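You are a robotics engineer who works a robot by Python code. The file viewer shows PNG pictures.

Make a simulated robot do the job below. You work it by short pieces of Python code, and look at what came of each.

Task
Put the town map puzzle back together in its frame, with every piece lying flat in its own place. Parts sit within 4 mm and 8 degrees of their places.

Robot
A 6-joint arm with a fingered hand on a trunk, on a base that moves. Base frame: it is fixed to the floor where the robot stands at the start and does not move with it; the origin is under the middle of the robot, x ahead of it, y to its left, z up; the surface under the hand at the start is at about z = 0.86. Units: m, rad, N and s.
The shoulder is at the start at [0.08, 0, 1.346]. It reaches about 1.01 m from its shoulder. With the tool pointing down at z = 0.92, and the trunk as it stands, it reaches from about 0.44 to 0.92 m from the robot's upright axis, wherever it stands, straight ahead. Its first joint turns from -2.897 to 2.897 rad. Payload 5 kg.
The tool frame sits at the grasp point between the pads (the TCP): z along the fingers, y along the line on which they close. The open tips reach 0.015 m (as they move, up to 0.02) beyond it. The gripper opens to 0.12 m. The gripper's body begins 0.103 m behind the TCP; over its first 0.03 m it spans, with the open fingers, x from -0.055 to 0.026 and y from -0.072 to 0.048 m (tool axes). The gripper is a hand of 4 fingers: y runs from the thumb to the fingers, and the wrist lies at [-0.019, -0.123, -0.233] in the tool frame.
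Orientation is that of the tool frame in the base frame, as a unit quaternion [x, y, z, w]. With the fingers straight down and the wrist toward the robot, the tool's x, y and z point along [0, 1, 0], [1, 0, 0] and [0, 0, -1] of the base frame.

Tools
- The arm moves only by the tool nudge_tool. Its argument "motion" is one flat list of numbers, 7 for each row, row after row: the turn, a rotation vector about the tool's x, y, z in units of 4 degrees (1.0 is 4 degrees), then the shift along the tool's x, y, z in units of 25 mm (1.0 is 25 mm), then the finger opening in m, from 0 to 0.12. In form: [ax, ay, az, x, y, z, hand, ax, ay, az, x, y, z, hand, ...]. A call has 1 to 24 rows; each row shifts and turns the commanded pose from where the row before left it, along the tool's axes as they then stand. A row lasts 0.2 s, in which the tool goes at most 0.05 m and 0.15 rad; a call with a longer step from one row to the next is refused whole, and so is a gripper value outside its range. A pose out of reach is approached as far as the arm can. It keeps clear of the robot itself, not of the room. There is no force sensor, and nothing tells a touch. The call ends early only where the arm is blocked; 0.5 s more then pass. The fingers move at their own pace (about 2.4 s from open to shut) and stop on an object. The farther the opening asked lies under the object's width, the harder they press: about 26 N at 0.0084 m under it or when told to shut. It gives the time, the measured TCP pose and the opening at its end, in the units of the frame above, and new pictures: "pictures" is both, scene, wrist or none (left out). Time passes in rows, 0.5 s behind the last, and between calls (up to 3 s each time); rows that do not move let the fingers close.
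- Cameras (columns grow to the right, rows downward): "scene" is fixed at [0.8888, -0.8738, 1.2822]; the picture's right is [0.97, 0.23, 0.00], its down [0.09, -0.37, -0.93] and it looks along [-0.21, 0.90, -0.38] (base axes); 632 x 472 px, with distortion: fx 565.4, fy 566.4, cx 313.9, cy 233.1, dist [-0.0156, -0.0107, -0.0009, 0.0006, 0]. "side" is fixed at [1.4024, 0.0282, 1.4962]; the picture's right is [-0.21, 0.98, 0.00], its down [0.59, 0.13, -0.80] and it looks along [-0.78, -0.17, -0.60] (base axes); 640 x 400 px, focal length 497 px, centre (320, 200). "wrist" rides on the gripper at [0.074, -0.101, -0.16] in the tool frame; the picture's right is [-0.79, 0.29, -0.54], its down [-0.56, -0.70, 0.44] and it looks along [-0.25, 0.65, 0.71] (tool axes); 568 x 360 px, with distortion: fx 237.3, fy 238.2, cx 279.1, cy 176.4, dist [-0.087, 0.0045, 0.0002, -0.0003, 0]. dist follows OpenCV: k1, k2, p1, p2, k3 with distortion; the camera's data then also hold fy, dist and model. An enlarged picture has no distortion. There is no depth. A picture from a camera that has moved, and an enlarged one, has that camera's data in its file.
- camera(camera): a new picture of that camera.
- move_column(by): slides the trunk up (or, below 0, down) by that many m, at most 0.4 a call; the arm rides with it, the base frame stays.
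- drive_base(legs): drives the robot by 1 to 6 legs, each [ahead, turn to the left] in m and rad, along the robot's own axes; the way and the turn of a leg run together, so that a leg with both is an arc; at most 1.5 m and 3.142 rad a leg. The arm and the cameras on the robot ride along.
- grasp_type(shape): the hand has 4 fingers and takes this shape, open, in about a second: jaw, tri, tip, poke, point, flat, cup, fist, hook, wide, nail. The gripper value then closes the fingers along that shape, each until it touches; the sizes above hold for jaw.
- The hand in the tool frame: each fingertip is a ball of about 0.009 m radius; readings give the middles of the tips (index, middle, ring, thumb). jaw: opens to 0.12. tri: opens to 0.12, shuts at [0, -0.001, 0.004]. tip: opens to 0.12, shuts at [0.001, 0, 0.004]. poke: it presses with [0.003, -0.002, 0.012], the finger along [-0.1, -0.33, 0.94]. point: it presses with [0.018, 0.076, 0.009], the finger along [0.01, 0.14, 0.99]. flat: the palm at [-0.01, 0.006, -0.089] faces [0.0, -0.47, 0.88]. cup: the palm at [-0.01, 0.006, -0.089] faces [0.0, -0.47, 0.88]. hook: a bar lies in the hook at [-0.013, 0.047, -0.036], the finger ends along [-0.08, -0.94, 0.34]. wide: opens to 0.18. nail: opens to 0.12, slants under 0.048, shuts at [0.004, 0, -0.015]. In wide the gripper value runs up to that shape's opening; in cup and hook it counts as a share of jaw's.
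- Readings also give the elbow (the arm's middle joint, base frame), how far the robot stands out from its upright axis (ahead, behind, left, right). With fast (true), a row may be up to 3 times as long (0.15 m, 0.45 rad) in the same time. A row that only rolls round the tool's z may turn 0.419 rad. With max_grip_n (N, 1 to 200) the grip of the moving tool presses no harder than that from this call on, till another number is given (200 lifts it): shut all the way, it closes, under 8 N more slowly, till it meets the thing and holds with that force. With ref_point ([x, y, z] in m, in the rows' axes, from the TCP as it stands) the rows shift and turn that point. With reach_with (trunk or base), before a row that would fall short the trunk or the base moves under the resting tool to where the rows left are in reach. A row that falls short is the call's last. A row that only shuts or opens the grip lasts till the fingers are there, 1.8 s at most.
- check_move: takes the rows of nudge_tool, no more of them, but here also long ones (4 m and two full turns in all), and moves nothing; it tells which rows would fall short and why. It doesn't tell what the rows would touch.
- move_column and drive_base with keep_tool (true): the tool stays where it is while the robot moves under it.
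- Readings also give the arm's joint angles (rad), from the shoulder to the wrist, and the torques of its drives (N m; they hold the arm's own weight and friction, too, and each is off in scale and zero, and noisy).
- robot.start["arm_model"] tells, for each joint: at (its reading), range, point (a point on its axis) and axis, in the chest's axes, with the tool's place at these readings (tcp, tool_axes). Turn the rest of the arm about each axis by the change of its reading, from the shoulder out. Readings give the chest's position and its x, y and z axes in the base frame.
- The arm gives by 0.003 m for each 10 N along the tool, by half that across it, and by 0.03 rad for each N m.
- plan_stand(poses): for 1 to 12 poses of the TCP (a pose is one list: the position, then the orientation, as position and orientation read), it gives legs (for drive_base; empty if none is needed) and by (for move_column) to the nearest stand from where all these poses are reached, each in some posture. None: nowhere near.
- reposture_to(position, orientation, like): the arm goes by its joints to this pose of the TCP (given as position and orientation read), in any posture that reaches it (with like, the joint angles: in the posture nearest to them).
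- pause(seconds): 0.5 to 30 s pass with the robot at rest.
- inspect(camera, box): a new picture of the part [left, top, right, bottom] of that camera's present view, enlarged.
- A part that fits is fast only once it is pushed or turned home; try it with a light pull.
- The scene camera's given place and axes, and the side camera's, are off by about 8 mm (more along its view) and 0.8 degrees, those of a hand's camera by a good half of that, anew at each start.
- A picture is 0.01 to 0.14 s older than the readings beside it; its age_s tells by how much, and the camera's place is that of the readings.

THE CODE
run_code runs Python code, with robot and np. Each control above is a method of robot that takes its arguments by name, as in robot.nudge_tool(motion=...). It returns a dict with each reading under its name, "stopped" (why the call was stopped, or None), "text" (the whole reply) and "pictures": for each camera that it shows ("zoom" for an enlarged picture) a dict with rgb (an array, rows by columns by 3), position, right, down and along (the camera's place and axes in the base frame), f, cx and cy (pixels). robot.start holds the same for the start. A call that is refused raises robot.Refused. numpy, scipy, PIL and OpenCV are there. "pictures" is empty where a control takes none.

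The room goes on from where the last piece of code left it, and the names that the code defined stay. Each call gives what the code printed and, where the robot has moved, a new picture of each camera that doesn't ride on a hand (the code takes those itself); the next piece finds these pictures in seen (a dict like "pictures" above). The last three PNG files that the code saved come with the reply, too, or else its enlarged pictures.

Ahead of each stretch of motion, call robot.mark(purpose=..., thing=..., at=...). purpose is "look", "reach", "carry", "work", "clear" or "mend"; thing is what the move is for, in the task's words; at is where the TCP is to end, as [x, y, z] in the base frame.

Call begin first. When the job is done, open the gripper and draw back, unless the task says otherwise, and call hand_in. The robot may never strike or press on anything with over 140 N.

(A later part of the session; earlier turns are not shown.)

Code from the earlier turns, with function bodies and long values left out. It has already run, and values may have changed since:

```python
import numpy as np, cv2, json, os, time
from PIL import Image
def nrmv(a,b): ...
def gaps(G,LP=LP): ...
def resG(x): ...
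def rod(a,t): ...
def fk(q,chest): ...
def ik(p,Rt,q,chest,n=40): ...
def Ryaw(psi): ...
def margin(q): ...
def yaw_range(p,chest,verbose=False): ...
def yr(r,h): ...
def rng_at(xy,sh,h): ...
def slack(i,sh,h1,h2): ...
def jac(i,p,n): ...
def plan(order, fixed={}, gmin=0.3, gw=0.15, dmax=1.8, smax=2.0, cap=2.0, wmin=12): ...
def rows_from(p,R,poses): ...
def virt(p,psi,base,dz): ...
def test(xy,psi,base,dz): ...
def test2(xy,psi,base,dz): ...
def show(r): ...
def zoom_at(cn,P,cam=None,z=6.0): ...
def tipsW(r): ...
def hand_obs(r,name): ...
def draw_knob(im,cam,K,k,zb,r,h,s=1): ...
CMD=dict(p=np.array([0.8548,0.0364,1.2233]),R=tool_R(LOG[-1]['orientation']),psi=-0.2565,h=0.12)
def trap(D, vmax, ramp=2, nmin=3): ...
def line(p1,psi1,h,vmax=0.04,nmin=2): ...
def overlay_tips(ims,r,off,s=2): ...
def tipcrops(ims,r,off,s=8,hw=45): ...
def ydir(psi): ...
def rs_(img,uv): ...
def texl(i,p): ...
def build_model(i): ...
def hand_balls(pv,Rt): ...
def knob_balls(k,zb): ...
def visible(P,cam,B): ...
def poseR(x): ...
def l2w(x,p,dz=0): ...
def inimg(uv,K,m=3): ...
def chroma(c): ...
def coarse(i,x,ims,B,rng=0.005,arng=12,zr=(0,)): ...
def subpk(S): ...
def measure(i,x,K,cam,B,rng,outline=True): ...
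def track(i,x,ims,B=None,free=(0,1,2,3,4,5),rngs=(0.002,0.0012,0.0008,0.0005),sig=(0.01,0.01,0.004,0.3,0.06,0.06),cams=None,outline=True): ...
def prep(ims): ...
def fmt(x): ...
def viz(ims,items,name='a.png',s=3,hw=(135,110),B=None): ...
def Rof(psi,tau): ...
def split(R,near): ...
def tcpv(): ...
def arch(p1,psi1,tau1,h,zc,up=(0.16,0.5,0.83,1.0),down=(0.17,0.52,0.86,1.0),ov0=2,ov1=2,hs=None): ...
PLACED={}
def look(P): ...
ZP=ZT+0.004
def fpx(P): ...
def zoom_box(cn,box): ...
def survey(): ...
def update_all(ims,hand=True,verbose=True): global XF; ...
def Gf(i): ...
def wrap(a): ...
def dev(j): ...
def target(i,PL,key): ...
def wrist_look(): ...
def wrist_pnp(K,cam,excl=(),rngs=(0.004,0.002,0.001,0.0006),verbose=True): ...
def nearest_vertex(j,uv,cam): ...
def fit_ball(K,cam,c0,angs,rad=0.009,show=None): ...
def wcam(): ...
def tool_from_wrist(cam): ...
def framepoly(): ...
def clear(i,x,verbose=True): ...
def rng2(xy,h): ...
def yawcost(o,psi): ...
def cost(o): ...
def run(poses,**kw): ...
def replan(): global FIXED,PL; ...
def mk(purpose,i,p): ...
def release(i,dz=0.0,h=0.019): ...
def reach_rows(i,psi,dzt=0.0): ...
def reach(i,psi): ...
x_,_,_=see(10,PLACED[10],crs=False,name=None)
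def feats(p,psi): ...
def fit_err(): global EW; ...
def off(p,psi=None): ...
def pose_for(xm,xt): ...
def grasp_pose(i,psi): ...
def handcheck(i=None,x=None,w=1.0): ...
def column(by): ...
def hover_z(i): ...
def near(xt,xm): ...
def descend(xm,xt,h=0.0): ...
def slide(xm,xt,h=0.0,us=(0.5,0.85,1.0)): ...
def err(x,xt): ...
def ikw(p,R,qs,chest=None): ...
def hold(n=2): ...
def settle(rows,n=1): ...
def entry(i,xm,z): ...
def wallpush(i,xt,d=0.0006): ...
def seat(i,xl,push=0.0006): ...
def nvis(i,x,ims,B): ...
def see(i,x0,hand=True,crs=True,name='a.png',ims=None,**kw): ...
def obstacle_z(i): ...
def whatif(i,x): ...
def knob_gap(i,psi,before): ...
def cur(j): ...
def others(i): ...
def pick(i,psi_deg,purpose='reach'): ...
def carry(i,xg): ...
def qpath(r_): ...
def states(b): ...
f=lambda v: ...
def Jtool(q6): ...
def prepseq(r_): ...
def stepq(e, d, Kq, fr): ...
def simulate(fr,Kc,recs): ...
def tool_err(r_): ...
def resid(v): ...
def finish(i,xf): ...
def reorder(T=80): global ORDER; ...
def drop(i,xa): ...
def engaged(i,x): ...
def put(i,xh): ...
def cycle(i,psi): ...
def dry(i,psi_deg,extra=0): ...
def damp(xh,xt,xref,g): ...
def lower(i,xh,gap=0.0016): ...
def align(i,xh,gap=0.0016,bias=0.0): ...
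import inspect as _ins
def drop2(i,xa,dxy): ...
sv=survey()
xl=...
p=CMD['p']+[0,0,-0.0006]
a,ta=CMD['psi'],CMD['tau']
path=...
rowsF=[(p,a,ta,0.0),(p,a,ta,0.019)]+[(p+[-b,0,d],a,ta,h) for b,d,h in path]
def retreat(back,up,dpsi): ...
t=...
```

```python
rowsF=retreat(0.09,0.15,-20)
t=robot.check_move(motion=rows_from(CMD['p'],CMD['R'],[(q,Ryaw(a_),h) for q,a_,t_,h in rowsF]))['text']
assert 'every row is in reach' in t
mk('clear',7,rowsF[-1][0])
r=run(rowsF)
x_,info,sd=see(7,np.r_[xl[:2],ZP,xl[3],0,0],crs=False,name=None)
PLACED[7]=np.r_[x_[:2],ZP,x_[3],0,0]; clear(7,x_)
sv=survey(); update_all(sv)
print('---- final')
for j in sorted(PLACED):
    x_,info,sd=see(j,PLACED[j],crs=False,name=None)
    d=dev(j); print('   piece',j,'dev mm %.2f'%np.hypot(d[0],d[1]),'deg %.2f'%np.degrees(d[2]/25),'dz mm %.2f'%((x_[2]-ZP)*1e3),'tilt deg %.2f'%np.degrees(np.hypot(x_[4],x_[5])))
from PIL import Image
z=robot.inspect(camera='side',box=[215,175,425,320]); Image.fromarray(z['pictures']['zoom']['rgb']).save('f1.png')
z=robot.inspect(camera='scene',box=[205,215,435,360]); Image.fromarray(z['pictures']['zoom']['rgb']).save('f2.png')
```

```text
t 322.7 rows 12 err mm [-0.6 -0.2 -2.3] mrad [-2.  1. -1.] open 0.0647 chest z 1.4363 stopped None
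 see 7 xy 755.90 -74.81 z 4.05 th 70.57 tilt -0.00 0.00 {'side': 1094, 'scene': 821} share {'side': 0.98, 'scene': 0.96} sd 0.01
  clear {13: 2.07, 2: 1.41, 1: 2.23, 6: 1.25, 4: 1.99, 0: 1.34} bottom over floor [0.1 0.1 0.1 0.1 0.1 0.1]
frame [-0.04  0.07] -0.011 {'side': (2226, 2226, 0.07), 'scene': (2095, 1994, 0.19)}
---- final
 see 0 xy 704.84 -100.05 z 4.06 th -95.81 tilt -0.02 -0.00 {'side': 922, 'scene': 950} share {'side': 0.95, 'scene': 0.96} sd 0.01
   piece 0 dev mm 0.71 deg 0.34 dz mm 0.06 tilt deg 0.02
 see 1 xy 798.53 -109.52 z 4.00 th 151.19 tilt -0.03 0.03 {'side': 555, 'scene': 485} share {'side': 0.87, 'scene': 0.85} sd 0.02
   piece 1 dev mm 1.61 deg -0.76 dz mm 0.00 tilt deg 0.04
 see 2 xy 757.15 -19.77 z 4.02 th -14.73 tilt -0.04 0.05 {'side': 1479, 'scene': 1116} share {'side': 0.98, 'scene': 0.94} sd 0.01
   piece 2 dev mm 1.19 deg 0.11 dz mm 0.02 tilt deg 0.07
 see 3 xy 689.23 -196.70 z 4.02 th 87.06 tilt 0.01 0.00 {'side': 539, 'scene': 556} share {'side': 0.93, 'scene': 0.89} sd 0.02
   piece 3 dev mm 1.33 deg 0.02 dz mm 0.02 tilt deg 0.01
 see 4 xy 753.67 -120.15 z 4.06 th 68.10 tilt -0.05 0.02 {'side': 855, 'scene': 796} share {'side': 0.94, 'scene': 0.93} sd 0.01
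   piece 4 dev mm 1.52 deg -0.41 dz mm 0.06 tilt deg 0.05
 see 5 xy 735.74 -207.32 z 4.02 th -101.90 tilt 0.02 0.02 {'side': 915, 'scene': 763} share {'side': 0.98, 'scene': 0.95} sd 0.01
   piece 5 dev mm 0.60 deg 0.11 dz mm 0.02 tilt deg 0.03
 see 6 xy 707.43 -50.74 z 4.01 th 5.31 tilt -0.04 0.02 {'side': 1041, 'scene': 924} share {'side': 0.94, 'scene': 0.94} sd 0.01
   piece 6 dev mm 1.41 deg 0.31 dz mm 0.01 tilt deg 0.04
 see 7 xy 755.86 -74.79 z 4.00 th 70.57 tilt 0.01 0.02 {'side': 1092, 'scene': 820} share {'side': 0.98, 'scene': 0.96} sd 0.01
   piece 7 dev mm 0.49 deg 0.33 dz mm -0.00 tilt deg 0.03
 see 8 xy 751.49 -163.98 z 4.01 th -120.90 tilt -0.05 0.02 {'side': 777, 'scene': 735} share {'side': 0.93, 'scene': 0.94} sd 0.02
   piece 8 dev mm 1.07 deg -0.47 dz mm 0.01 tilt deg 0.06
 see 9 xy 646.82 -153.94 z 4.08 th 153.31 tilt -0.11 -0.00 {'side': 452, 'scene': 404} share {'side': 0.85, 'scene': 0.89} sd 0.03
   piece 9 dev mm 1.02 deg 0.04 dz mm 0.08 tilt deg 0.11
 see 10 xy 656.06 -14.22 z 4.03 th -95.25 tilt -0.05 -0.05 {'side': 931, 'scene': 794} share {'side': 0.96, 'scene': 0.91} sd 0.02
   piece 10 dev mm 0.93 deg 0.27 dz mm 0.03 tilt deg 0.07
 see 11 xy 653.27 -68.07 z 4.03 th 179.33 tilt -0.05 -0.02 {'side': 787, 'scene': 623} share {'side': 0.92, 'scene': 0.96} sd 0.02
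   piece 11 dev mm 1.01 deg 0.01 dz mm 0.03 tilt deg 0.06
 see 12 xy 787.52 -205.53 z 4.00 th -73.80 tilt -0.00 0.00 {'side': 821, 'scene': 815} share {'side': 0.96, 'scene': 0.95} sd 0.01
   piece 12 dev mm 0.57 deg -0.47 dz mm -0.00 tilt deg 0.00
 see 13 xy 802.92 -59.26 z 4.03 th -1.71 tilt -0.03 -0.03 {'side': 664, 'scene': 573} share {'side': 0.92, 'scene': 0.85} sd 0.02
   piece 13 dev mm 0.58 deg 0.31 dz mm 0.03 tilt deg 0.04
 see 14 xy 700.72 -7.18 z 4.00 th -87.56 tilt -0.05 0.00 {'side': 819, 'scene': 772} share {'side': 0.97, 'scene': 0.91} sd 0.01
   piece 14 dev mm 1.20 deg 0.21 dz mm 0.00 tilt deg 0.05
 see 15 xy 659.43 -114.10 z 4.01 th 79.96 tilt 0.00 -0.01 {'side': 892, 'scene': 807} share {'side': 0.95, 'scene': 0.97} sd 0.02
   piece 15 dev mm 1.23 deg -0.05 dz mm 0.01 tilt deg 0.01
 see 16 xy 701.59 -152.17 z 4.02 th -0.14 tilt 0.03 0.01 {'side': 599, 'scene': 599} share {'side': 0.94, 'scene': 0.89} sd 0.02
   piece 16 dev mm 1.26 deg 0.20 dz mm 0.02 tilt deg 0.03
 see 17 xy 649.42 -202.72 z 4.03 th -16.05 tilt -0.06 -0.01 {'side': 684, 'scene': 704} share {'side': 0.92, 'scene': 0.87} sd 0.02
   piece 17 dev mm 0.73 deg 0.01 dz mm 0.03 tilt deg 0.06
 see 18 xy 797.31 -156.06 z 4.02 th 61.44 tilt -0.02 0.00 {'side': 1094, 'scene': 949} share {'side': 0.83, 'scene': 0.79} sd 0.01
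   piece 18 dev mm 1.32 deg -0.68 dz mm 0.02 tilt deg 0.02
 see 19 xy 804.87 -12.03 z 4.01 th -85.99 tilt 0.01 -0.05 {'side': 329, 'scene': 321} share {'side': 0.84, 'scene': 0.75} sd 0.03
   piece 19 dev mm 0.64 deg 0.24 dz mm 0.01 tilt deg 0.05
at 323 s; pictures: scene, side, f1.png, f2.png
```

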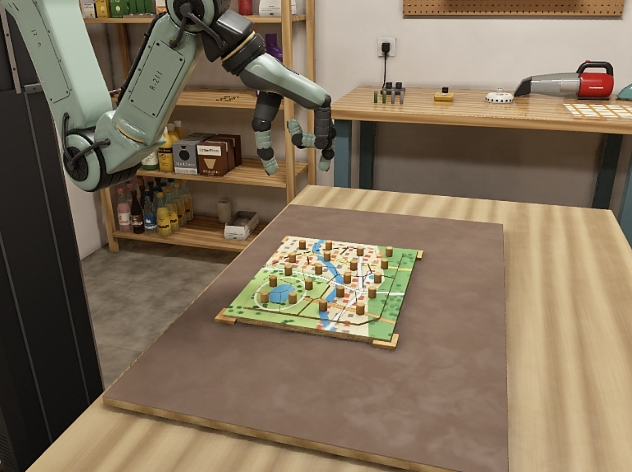

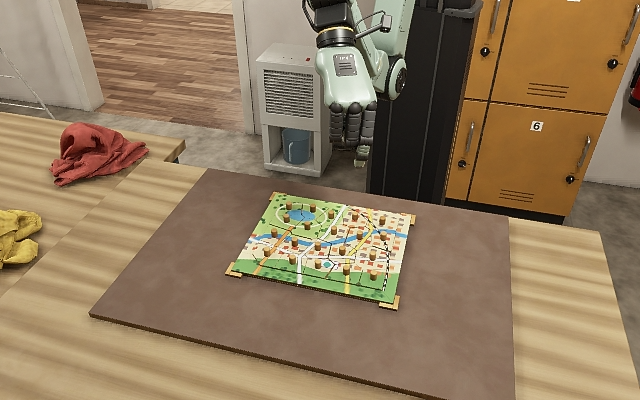

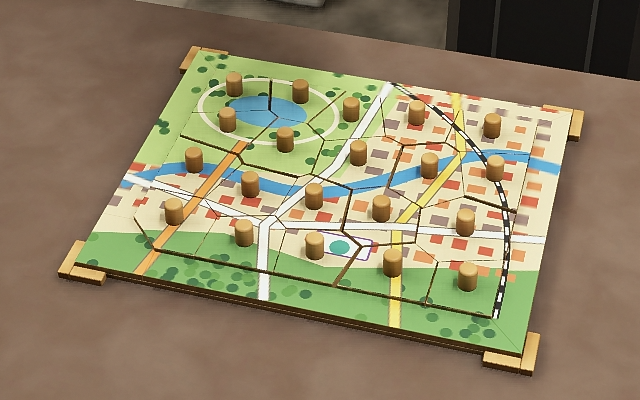

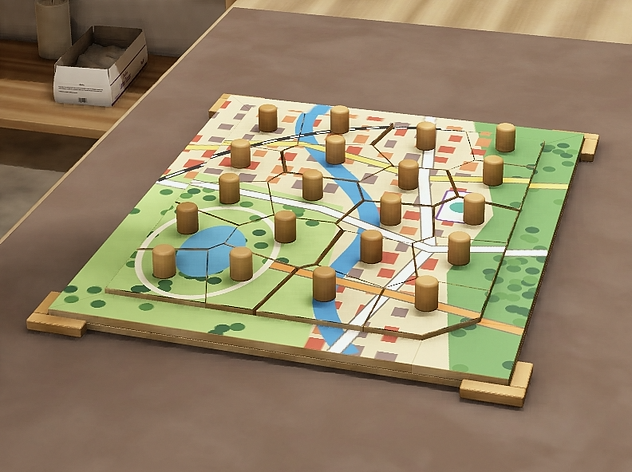

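Request:
hand_in()

```text
Handed in.
```

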